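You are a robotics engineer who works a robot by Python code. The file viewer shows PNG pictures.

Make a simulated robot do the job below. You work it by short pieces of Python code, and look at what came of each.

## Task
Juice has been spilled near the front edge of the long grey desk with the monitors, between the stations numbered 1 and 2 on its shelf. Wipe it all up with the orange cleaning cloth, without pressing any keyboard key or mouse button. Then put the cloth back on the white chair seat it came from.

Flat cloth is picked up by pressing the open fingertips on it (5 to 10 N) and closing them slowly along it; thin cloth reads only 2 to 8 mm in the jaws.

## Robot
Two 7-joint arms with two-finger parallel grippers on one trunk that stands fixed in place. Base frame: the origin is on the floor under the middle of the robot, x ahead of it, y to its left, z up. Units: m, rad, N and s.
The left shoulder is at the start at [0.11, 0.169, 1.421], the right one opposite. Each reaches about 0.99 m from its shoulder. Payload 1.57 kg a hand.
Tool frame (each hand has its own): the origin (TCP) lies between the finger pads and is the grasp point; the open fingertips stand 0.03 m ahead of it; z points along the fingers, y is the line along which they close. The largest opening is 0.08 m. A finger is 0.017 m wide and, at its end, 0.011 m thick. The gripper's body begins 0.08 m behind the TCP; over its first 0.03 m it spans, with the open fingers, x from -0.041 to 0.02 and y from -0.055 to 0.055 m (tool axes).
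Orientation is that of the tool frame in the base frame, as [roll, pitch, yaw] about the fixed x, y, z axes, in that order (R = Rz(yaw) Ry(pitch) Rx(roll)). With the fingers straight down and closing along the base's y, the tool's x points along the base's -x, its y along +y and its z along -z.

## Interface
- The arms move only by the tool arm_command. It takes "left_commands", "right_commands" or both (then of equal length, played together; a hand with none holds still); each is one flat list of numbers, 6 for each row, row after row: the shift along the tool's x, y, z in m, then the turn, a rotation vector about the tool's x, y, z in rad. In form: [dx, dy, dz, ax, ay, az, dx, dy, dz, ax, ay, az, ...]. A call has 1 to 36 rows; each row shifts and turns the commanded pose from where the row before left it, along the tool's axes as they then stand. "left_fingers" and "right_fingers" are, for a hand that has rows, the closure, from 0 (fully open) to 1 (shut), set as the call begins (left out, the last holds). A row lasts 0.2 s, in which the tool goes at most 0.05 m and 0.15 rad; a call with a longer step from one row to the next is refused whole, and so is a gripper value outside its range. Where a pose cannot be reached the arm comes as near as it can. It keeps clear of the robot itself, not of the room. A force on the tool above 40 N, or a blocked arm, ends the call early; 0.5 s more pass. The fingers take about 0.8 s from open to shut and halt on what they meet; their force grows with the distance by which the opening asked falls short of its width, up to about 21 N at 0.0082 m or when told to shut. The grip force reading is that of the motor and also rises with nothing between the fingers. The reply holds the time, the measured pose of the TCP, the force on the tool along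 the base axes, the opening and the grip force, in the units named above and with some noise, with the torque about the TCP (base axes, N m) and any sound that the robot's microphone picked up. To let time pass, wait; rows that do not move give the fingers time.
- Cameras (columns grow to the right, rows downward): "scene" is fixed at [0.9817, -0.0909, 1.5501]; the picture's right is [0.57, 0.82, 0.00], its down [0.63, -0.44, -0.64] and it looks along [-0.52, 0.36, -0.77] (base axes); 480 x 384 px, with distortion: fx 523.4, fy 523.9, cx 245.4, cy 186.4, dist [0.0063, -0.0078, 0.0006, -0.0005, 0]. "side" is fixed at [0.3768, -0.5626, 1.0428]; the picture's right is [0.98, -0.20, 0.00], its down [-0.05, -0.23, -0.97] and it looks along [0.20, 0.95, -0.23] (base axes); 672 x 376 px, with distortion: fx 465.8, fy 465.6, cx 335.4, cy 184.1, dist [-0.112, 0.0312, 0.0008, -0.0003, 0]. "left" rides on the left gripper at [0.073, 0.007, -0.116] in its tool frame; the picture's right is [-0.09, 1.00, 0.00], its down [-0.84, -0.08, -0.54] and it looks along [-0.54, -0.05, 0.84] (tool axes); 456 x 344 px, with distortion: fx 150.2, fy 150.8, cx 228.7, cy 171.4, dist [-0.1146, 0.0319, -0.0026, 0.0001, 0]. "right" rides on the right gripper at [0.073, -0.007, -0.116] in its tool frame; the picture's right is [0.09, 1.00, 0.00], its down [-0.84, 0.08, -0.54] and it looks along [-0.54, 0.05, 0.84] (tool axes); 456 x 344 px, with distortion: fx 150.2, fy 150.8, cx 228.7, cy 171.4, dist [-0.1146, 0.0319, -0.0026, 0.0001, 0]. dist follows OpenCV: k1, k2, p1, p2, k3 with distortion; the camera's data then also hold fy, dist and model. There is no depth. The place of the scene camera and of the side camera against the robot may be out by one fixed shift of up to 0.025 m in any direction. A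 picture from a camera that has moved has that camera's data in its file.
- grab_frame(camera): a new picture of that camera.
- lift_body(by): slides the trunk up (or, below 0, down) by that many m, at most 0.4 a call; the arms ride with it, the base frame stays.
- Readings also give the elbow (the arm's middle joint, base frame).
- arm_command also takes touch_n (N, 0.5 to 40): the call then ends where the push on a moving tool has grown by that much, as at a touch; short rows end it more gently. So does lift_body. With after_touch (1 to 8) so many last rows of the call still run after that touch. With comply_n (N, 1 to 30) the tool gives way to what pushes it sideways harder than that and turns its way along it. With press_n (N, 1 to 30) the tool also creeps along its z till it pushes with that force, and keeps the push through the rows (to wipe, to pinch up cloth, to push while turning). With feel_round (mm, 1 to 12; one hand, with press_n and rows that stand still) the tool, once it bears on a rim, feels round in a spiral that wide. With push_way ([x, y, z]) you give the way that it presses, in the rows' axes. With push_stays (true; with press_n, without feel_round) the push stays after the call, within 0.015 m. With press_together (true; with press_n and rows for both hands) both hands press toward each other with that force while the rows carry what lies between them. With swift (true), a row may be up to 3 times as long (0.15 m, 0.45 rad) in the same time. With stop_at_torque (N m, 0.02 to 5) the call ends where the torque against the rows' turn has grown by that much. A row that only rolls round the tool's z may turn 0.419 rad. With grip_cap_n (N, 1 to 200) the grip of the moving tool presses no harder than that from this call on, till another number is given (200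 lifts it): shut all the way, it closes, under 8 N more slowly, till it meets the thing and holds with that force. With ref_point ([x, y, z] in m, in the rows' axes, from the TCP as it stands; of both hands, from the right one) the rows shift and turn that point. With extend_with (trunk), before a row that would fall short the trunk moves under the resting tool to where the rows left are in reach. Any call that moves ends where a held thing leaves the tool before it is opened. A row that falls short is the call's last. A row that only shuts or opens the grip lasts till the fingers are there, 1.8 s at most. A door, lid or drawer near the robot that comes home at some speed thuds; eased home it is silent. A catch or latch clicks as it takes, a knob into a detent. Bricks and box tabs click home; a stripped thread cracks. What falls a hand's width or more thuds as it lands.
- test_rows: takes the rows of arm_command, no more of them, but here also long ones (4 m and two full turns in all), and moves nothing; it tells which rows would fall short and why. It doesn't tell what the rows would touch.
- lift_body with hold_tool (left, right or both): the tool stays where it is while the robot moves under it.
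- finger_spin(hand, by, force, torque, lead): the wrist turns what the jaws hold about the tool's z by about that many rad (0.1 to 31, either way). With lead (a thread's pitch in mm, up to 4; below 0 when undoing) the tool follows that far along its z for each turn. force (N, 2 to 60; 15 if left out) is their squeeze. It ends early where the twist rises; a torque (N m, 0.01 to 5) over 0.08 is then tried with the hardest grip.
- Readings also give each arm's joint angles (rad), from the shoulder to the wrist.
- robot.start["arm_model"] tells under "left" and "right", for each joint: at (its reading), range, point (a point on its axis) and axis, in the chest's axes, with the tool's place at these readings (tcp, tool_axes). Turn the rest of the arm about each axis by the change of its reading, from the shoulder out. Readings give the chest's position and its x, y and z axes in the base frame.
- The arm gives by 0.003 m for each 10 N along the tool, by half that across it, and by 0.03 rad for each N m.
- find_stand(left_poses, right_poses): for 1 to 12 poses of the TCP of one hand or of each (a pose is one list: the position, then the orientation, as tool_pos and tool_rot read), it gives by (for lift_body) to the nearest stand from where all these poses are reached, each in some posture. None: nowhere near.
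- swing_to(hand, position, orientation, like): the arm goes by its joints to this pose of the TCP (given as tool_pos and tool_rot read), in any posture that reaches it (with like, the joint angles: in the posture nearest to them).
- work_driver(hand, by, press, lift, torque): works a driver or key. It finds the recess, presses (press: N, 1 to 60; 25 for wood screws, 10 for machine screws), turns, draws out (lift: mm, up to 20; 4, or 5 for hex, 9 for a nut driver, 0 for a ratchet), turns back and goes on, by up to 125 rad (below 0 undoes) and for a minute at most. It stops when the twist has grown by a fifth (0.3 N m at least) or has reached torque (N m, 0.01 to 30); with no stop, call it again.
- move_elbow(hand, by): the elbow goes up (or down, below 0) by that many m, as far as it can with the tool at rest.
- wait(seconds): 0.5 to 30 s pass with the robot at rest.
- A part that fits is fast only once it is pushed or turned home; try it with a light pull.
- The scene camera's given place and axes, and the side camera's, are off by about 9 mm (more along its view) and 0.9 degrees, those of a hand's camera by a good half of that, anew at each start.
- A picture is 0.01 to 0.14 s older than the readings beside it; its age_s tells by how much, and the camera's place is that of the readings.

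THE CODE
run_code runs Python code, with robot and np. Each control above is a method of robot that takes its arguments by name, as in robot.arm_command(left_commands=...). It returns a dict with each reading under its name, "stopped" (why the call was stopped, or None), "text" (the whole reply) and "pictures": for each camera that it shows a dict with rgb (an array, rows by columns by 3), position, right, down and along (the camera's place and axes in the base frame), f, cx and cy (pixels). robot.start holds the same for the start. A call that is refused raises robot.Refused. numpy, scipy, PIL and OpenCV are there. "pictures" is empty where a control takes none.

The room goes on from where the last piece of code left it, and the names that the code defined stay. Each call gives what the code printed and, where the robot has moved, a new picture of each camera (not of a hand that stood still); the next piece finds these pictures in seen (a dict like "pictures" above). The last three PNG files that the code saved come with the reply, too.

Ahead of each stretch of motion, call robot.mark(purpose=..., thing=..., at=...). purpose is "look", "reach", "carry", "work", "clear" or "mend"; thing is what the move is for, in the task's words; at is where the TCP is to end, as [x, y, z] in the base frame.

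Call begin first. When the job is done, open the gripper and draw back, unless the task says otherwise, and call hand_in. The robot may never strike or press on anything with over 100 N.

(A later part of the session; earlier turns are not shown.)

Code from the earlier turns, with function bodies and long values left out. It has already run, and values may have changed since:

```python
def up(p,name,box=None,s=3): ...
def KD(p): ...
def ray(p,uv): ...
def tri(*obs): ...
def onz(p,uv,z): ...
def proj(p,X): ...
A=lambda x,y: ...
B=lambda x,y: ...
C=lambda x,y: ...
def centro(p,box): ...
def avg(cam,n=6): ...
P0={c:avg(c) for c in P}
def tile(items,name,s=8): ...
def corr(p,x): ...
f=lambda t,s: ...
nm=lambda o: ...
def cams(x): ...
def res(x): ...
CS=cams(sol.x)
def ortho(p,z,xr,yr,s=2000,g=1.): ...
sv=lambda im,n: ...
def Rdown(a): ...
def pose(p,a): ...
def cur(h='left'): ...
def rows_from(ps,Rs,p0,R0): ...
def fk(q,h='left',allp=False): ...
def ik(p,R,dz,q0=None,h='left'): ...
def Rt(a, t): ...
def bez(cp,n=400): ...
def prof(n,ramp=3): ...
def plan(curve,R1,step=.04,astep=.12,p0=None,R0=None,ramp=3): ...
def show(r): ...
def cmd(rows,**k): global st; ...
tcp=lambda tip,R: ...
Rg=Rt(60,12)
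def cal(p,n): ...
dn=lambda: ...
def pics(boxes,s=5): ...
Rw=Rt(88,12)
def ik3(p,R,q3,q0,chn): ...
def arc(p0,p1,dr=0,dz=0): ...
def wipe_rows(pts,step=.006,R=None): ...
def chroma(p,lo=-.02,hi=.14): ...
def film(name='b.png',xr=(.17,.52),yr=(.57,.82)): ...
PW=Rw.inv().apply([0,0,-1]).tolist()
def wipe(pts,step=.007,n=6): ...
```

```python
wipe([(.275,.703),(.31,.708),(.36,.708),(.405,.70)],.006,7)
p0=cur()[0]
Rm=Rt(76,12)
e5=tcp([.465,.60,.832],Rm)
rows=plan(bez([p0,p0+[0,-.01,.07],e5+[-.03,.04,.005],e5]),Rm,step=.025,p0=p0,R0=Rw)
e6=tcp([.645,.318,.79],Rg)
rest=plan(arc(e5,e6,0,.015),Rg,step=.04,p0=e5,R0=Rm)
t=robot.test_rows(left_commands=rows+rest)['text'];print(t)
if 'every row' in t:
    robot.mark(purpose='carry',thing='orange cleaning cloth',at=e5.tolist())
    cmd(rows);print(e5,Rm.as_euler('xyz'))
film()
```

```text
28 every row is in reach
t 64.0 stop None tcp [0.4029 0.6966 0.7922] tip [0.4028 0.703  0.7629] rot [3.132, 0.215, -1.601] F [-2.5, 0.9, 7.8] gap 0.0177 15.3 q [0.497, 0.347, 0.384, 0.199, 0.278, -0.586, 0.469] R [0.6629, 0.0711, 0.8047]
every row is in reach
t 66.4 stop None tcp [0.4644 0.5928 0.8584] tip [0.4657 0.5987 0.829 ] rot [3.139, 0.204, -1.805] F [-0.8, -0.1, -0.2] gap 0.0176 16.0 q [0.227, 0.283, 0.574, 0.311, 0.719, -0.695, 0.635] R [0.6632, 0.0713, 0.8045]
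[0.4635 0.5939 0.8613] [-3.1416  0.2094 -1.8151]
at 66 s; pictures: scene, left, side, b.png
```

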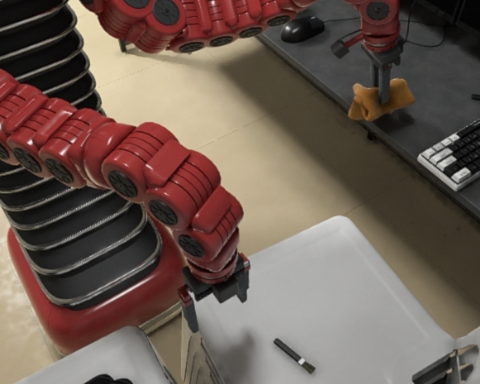

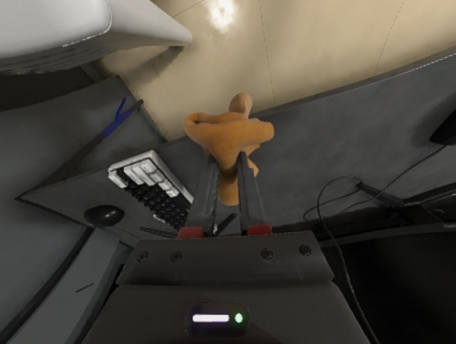

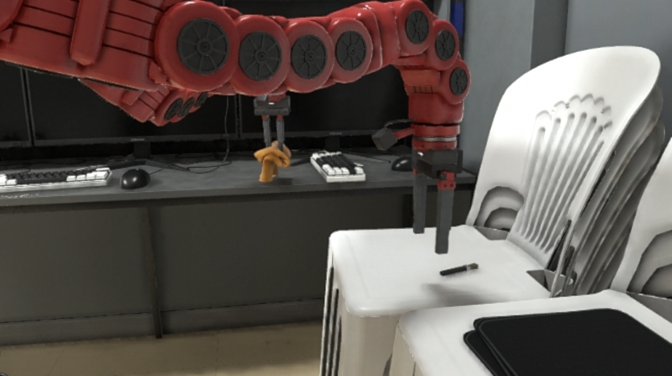

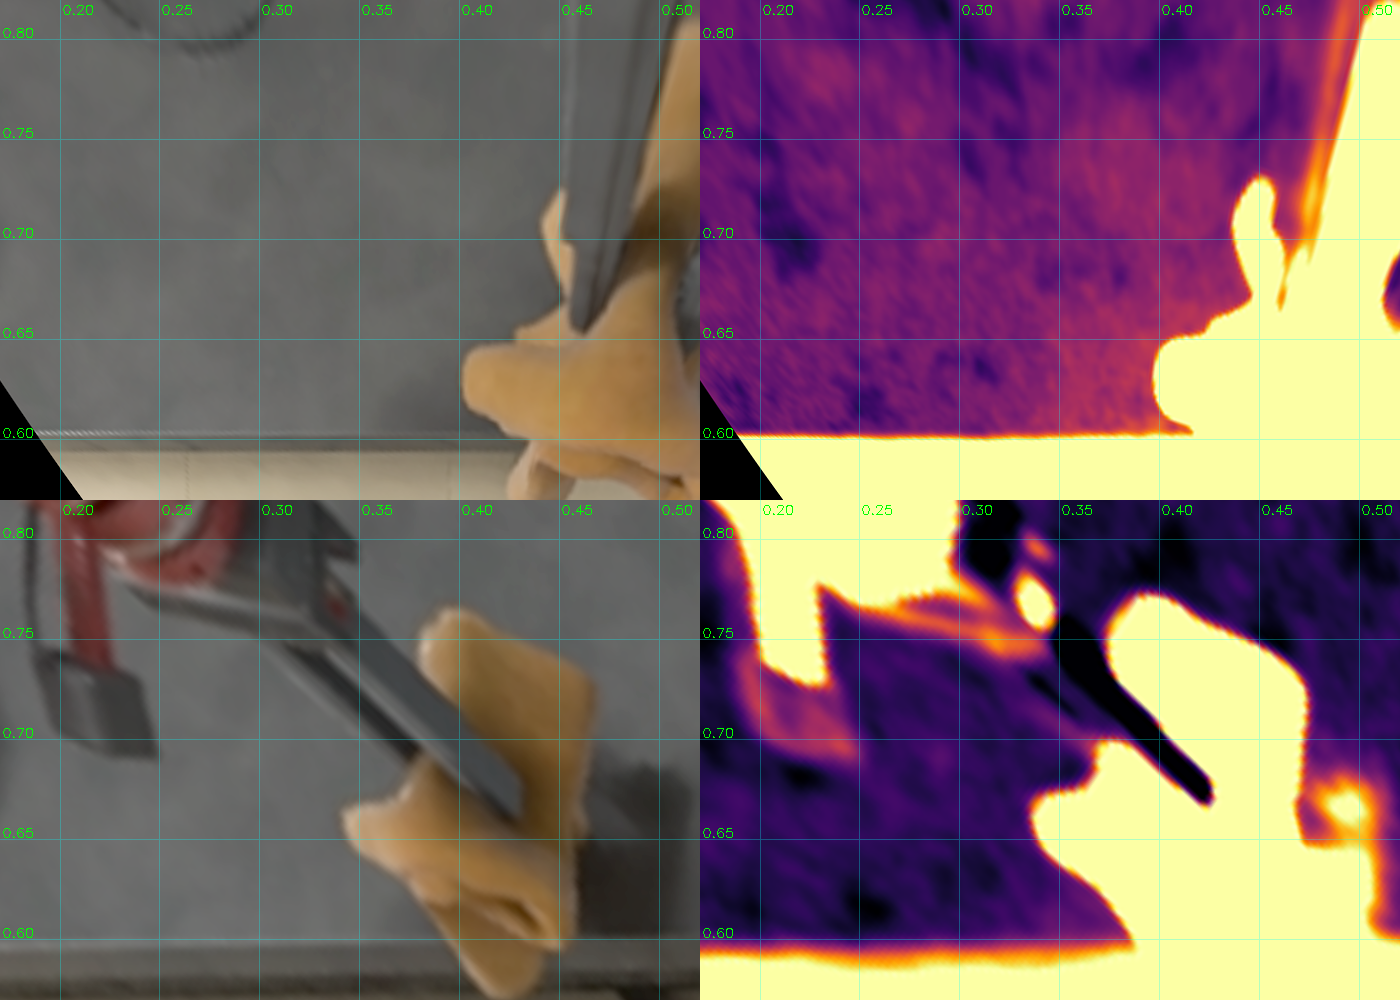

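```python
e6=tcp([.638,.317,.768],Rg)
cv=arc(e5,e6,0,0);u=np.linspace(0,1,400);cv[:,2]=e5[2]+(e6[2]-e5[2])*u**3.5
rows=plan(cv,Rg,step=.04,p0=e5,R0=Rm)
t=robot.test_rows(left_commands=rows)['text'];print(t)
if 'every row' in t:
    robot.mark(purpose='carry',thing='orange cleaning cloth',at=tcp([.670,.299,.696],Rg).tolist())
    cmd(rows);print(e6,Rg.as_euler('xyz'))
p=cal(avg('scene',16),'scene');xr,yr=(.12,.58),(.57,.85)
sv(np.vstack([np.hstack([ortho(q,.747,xr,yr,1500,g=.7),ortho(chroma(q,-.03,.08),.747,xr,yr,1500)]) for q in(CS['scene'],p)]),'b.png')
```

```text
every row is in reach
t 69.4 stop None tcp [0.6386 0.3136 0.7923] tip [0.6414 0.319  0.7629] rot [3.134, 0.205, -2.093] F [0.7, 1.5, 0.3] gap 0.0174 14.9 q [-0.398, 0.255, 0.52, 0.29, 0.599, -0.658, 0.956] R [0.6633, 0.0709, 0.8044]
[0.6349 0.3116 0.7973] [-3.1416  0.2094 -2.0944]
at 70 s; pictures: scene, left, side, b.png
```

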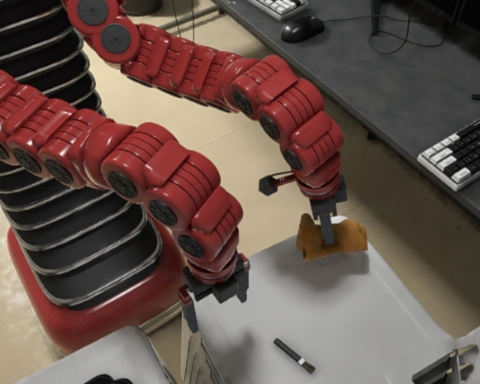

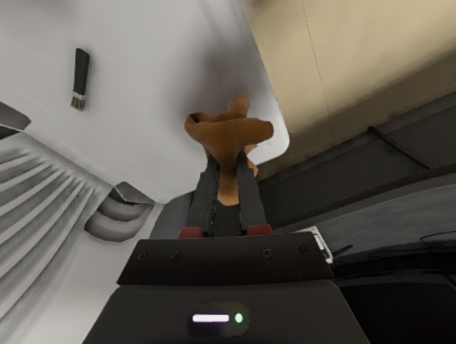

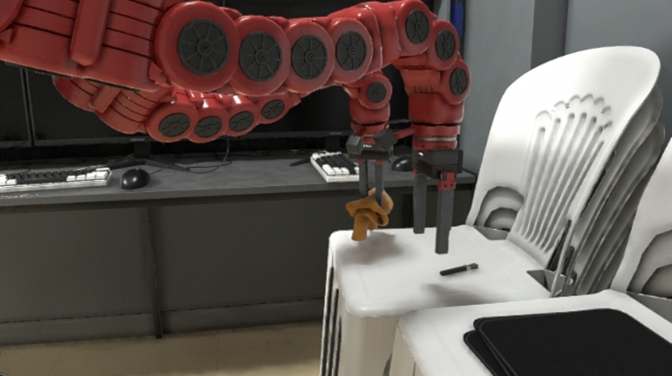

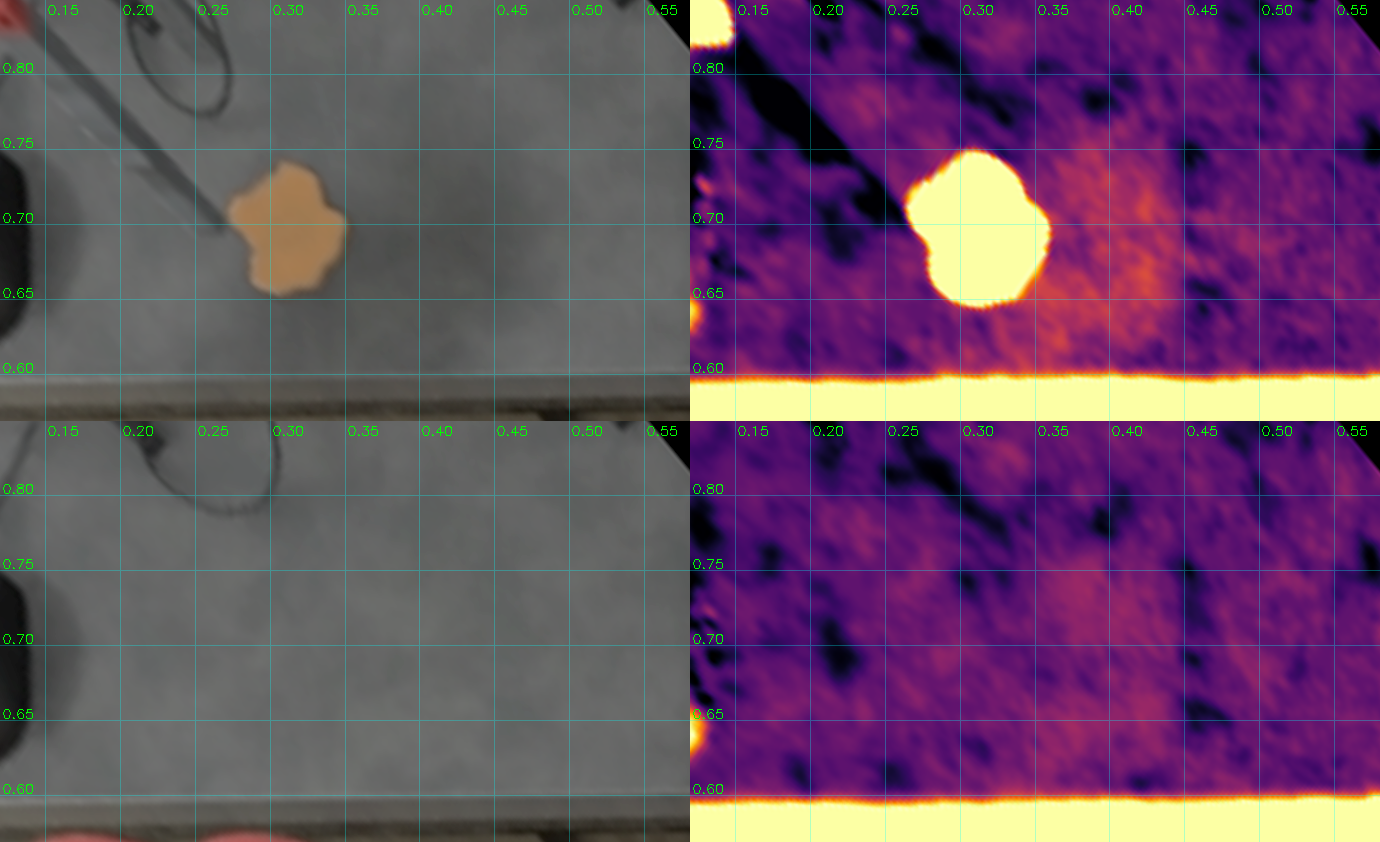

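```python
p0=cur()[0]
e7=tcp([.665,.302,.706],Rg);e8=tcp([.673,.298,.686],Rg)
cmd(plan(bez([p0,p0+[.002,-.002,-.028],e7]),Rg,step=.016,p0=p0,R0=Rg,ramp=1))
cmd(plan(bez([e7,e8]),Rg,step=.003,p0=e7,R0=Rg,ramp=0),touch_n=2.5)
tipz=(cur()[0]+Rg.apply([0,0,.03]))[2]
if tipz<.703:
    p0=cur()[0];e9=p0+[-.012,-.006,.115]
    robot.mark(purpose='clear',thing='orange cleaning cloth',at=e9.tolist())
    cmd([0.]*6*3,left_fingers=.15)
    rows=plan(bez([p0,p0+[0,0,.06],e9]),Rg,step=.022,p0=p0,R0=Rg)
    print(robot.test_rows(left_commands=rows)['text'])
    cmd(rows,left_fingers=0)
sv(np.hstack([ortho(q,.695,(.5,.82),(.16,.48),g=.8) for q in(CS['right'],cal(avg('left'),'left'))]),'b.png')
```

```text
t 71.2 stop None tcp [0.6624 0.2946 0.7348] tip [0.6653 0.3001 0.7054] rot [3.133, 0.208, -2.091] F [0.1, 0.1, 0.1] gap 0.0174 15.0 q [-0.469, 0.283, 0.45, 0.206, 0.396, -0.574, 0.895] R [0.6632, 0.0709, 0.8044]
t 72.8 stop stopped in row 6 (left hand): the force on the tool changed by as much as was asked; the commanded pose now lies on the row's line, as far along as the tool got tcp [0.6645 0.2948 0.7287] tip [0.6674 0.3003 0.6993] rot [3.133, 0.208, -2.091] F [0.5, 0.0, 1.8] gap 0.0173 14.9 q [-0.469, 0.291, 0.44, 0.19, 0.367, -0.56, 0.883] R [0.6632, 0.0709, 0.8045]
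t 73.9 stop None tcp [0.6647 0.2947 0.7284] tip [0.6675 0.3001 0.699 ] rot [3.132, 0.204, -2.089] F [-0.3, 0.1, 0.2] gap 0.0671 0.1 q [-0.471, 0.293, 0.438, 0.188, 0.361, -0.559, 0.881] R [0.6632, 0.071, 0.8045]
every row is in reach
t 76.0 stop None tcp [0.6518 0.2878 0.8431] tip [0.6546 0.2932 0.8137] rot [3.134, 0.203, -2.093] F [-0.5, 0.1, -0.8] gap 0.0799 0.0 q [-0.508, 0.302, 0.548, 0.274, 0.527, -0.689, 0.93] R [0.6632, 0.071, 0.8045]
at 76 s; pictures: scene, left, side, b.png
```

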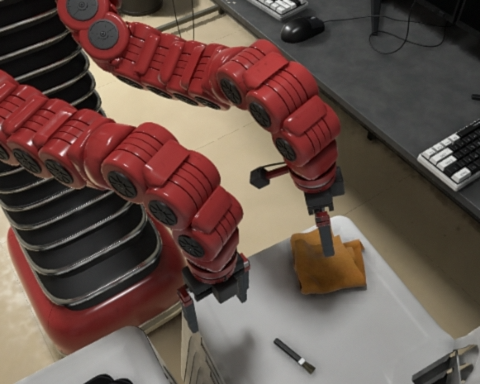

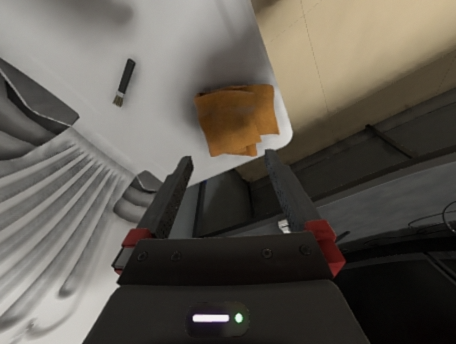

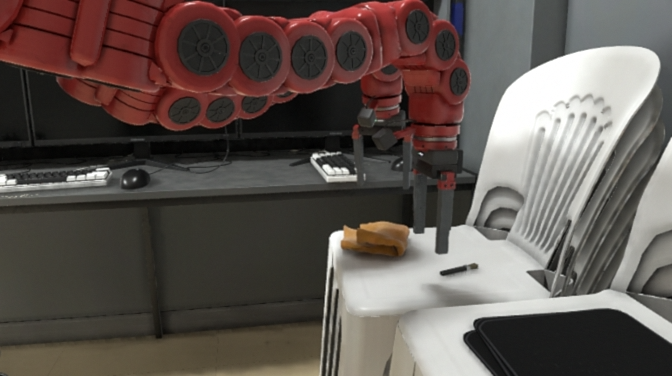

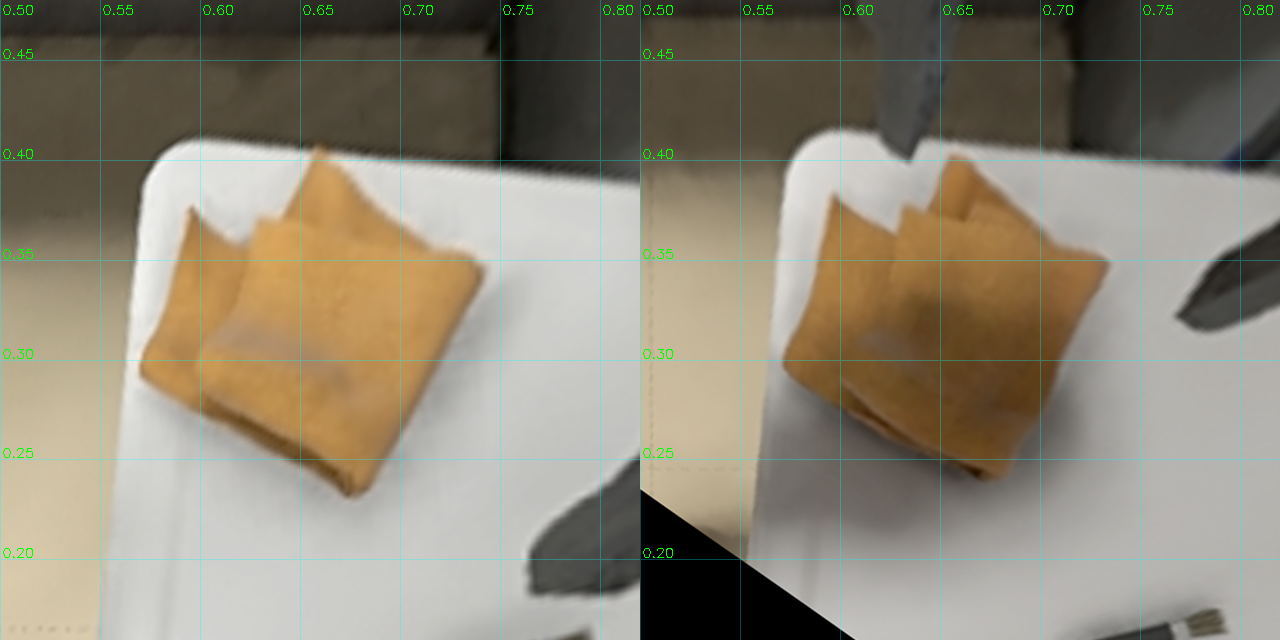

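```python
robot.mark(purpose='clear',thing='orange cleaning cloth',at=(cur()[0]+[0,0,.15]).tolist())
st=robot.lift_body(by=.15);show(st)
tile([(P0['scene'],(230,0,480,384)),(avg('scene'),(230,0,480,384))],'a.png',3)
tile([(P0['side'],(80,100,260,210)),(avg('side'),(80,100,260,210))],'b.png',4)
```

```text
t 78.4 stop None tcp [0.6538 0.2869 0.9903] tip [0.6566 0.2923 0.9609] rot [3.134, 0.203, -2.093] F [0.9, 0.5, 0.1] gap 0.0799 0.1 q [-0.517, 0.302, 0.553, 0.269, 0.525, -0.686, 0.923] R [0.663, 0.0705, 0.9532]
at 78 s; pictures: scene, right, left, side, a.png, b.png
```

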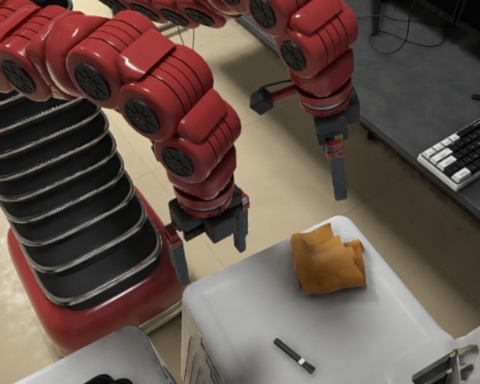

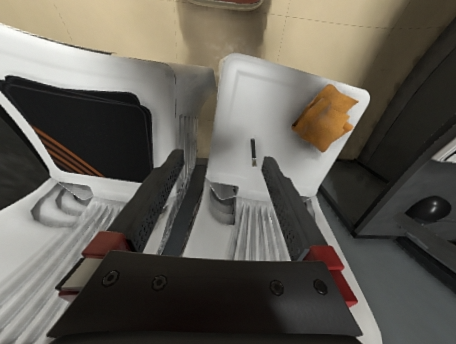

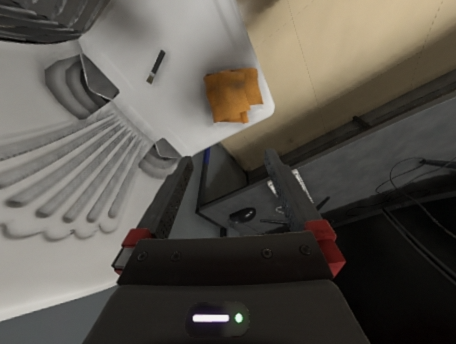

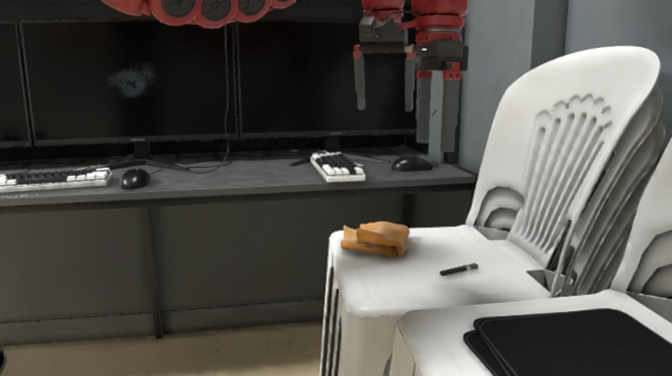

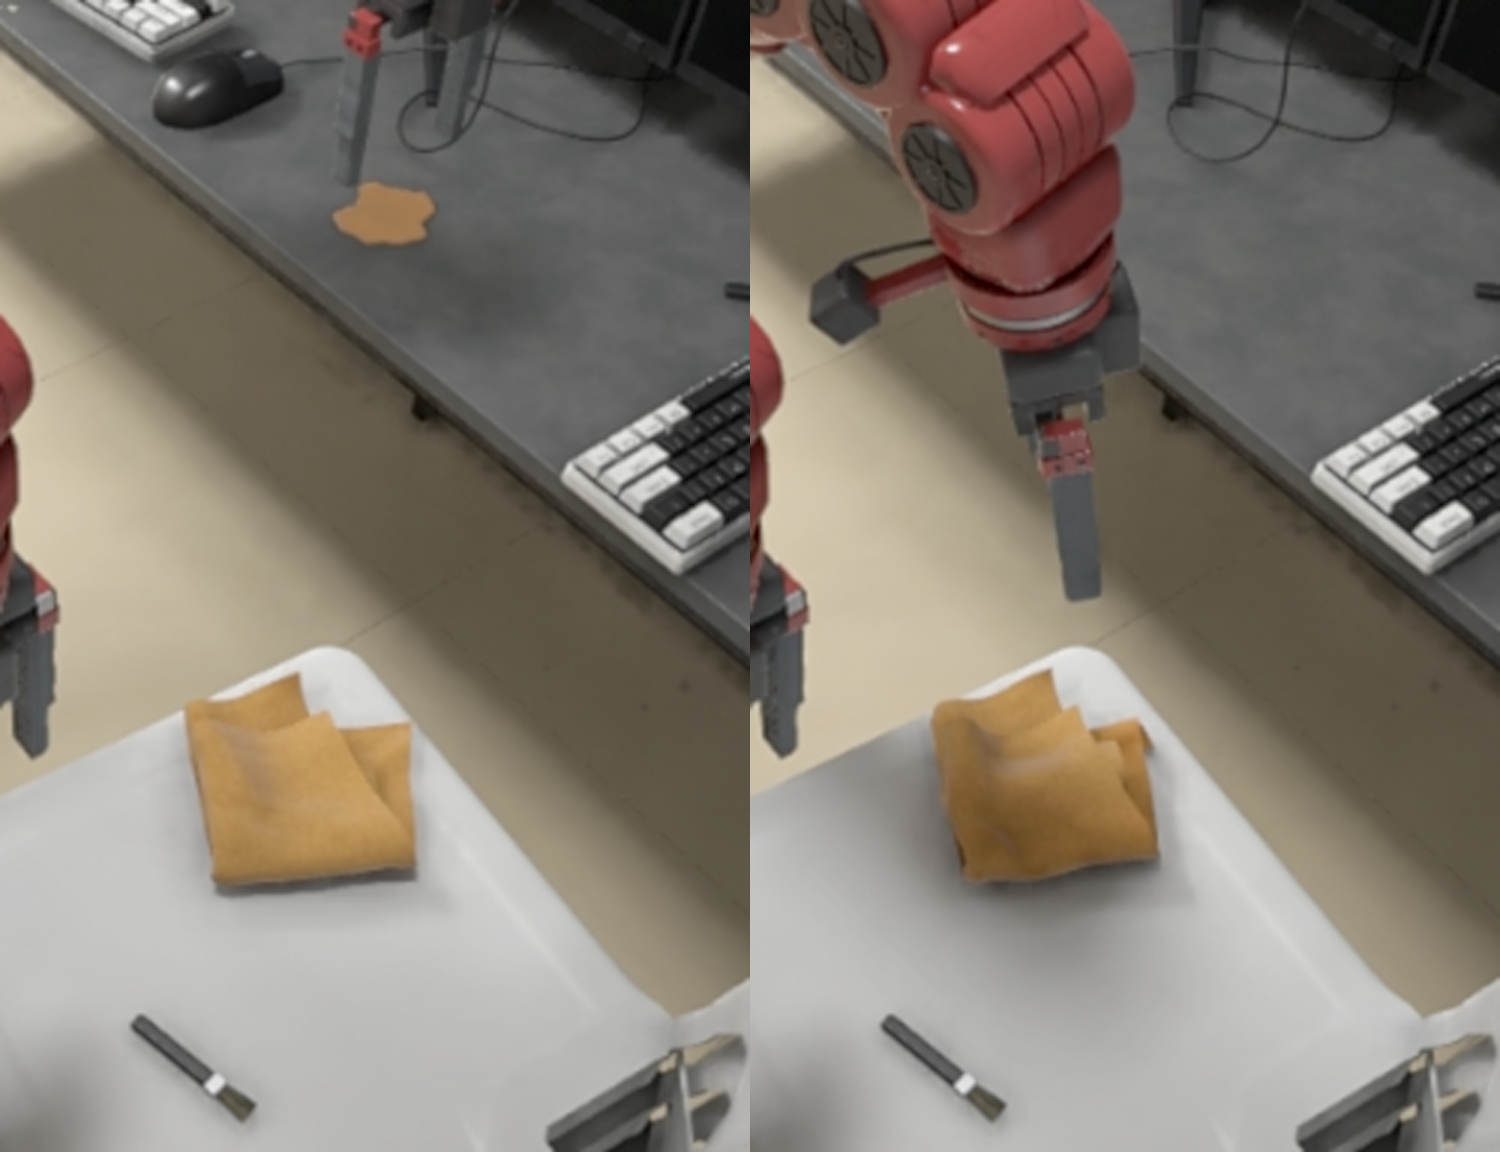

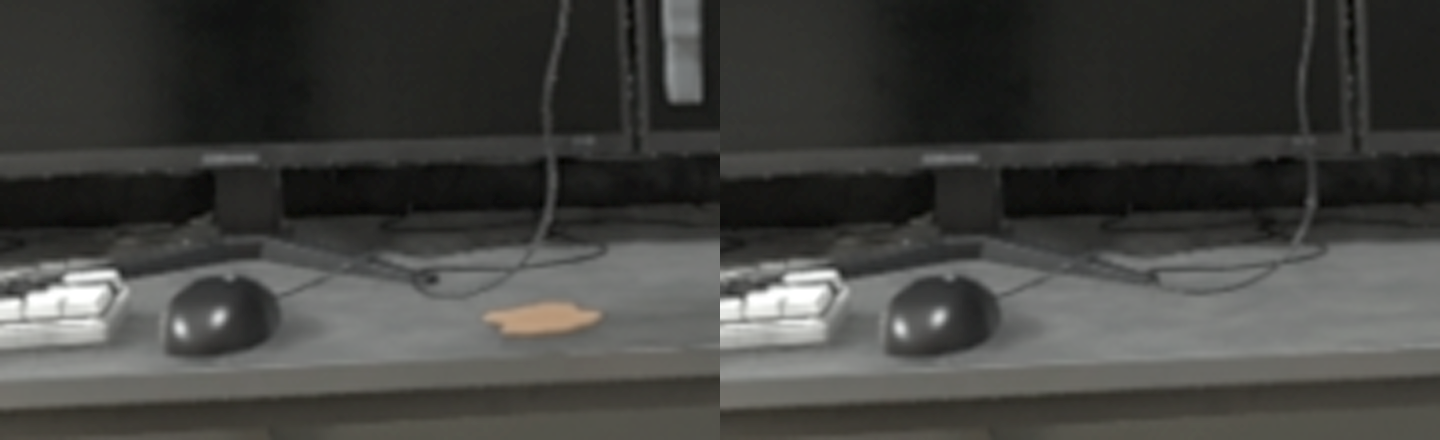

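Request:
hand_in()

```text
Handed in.
```

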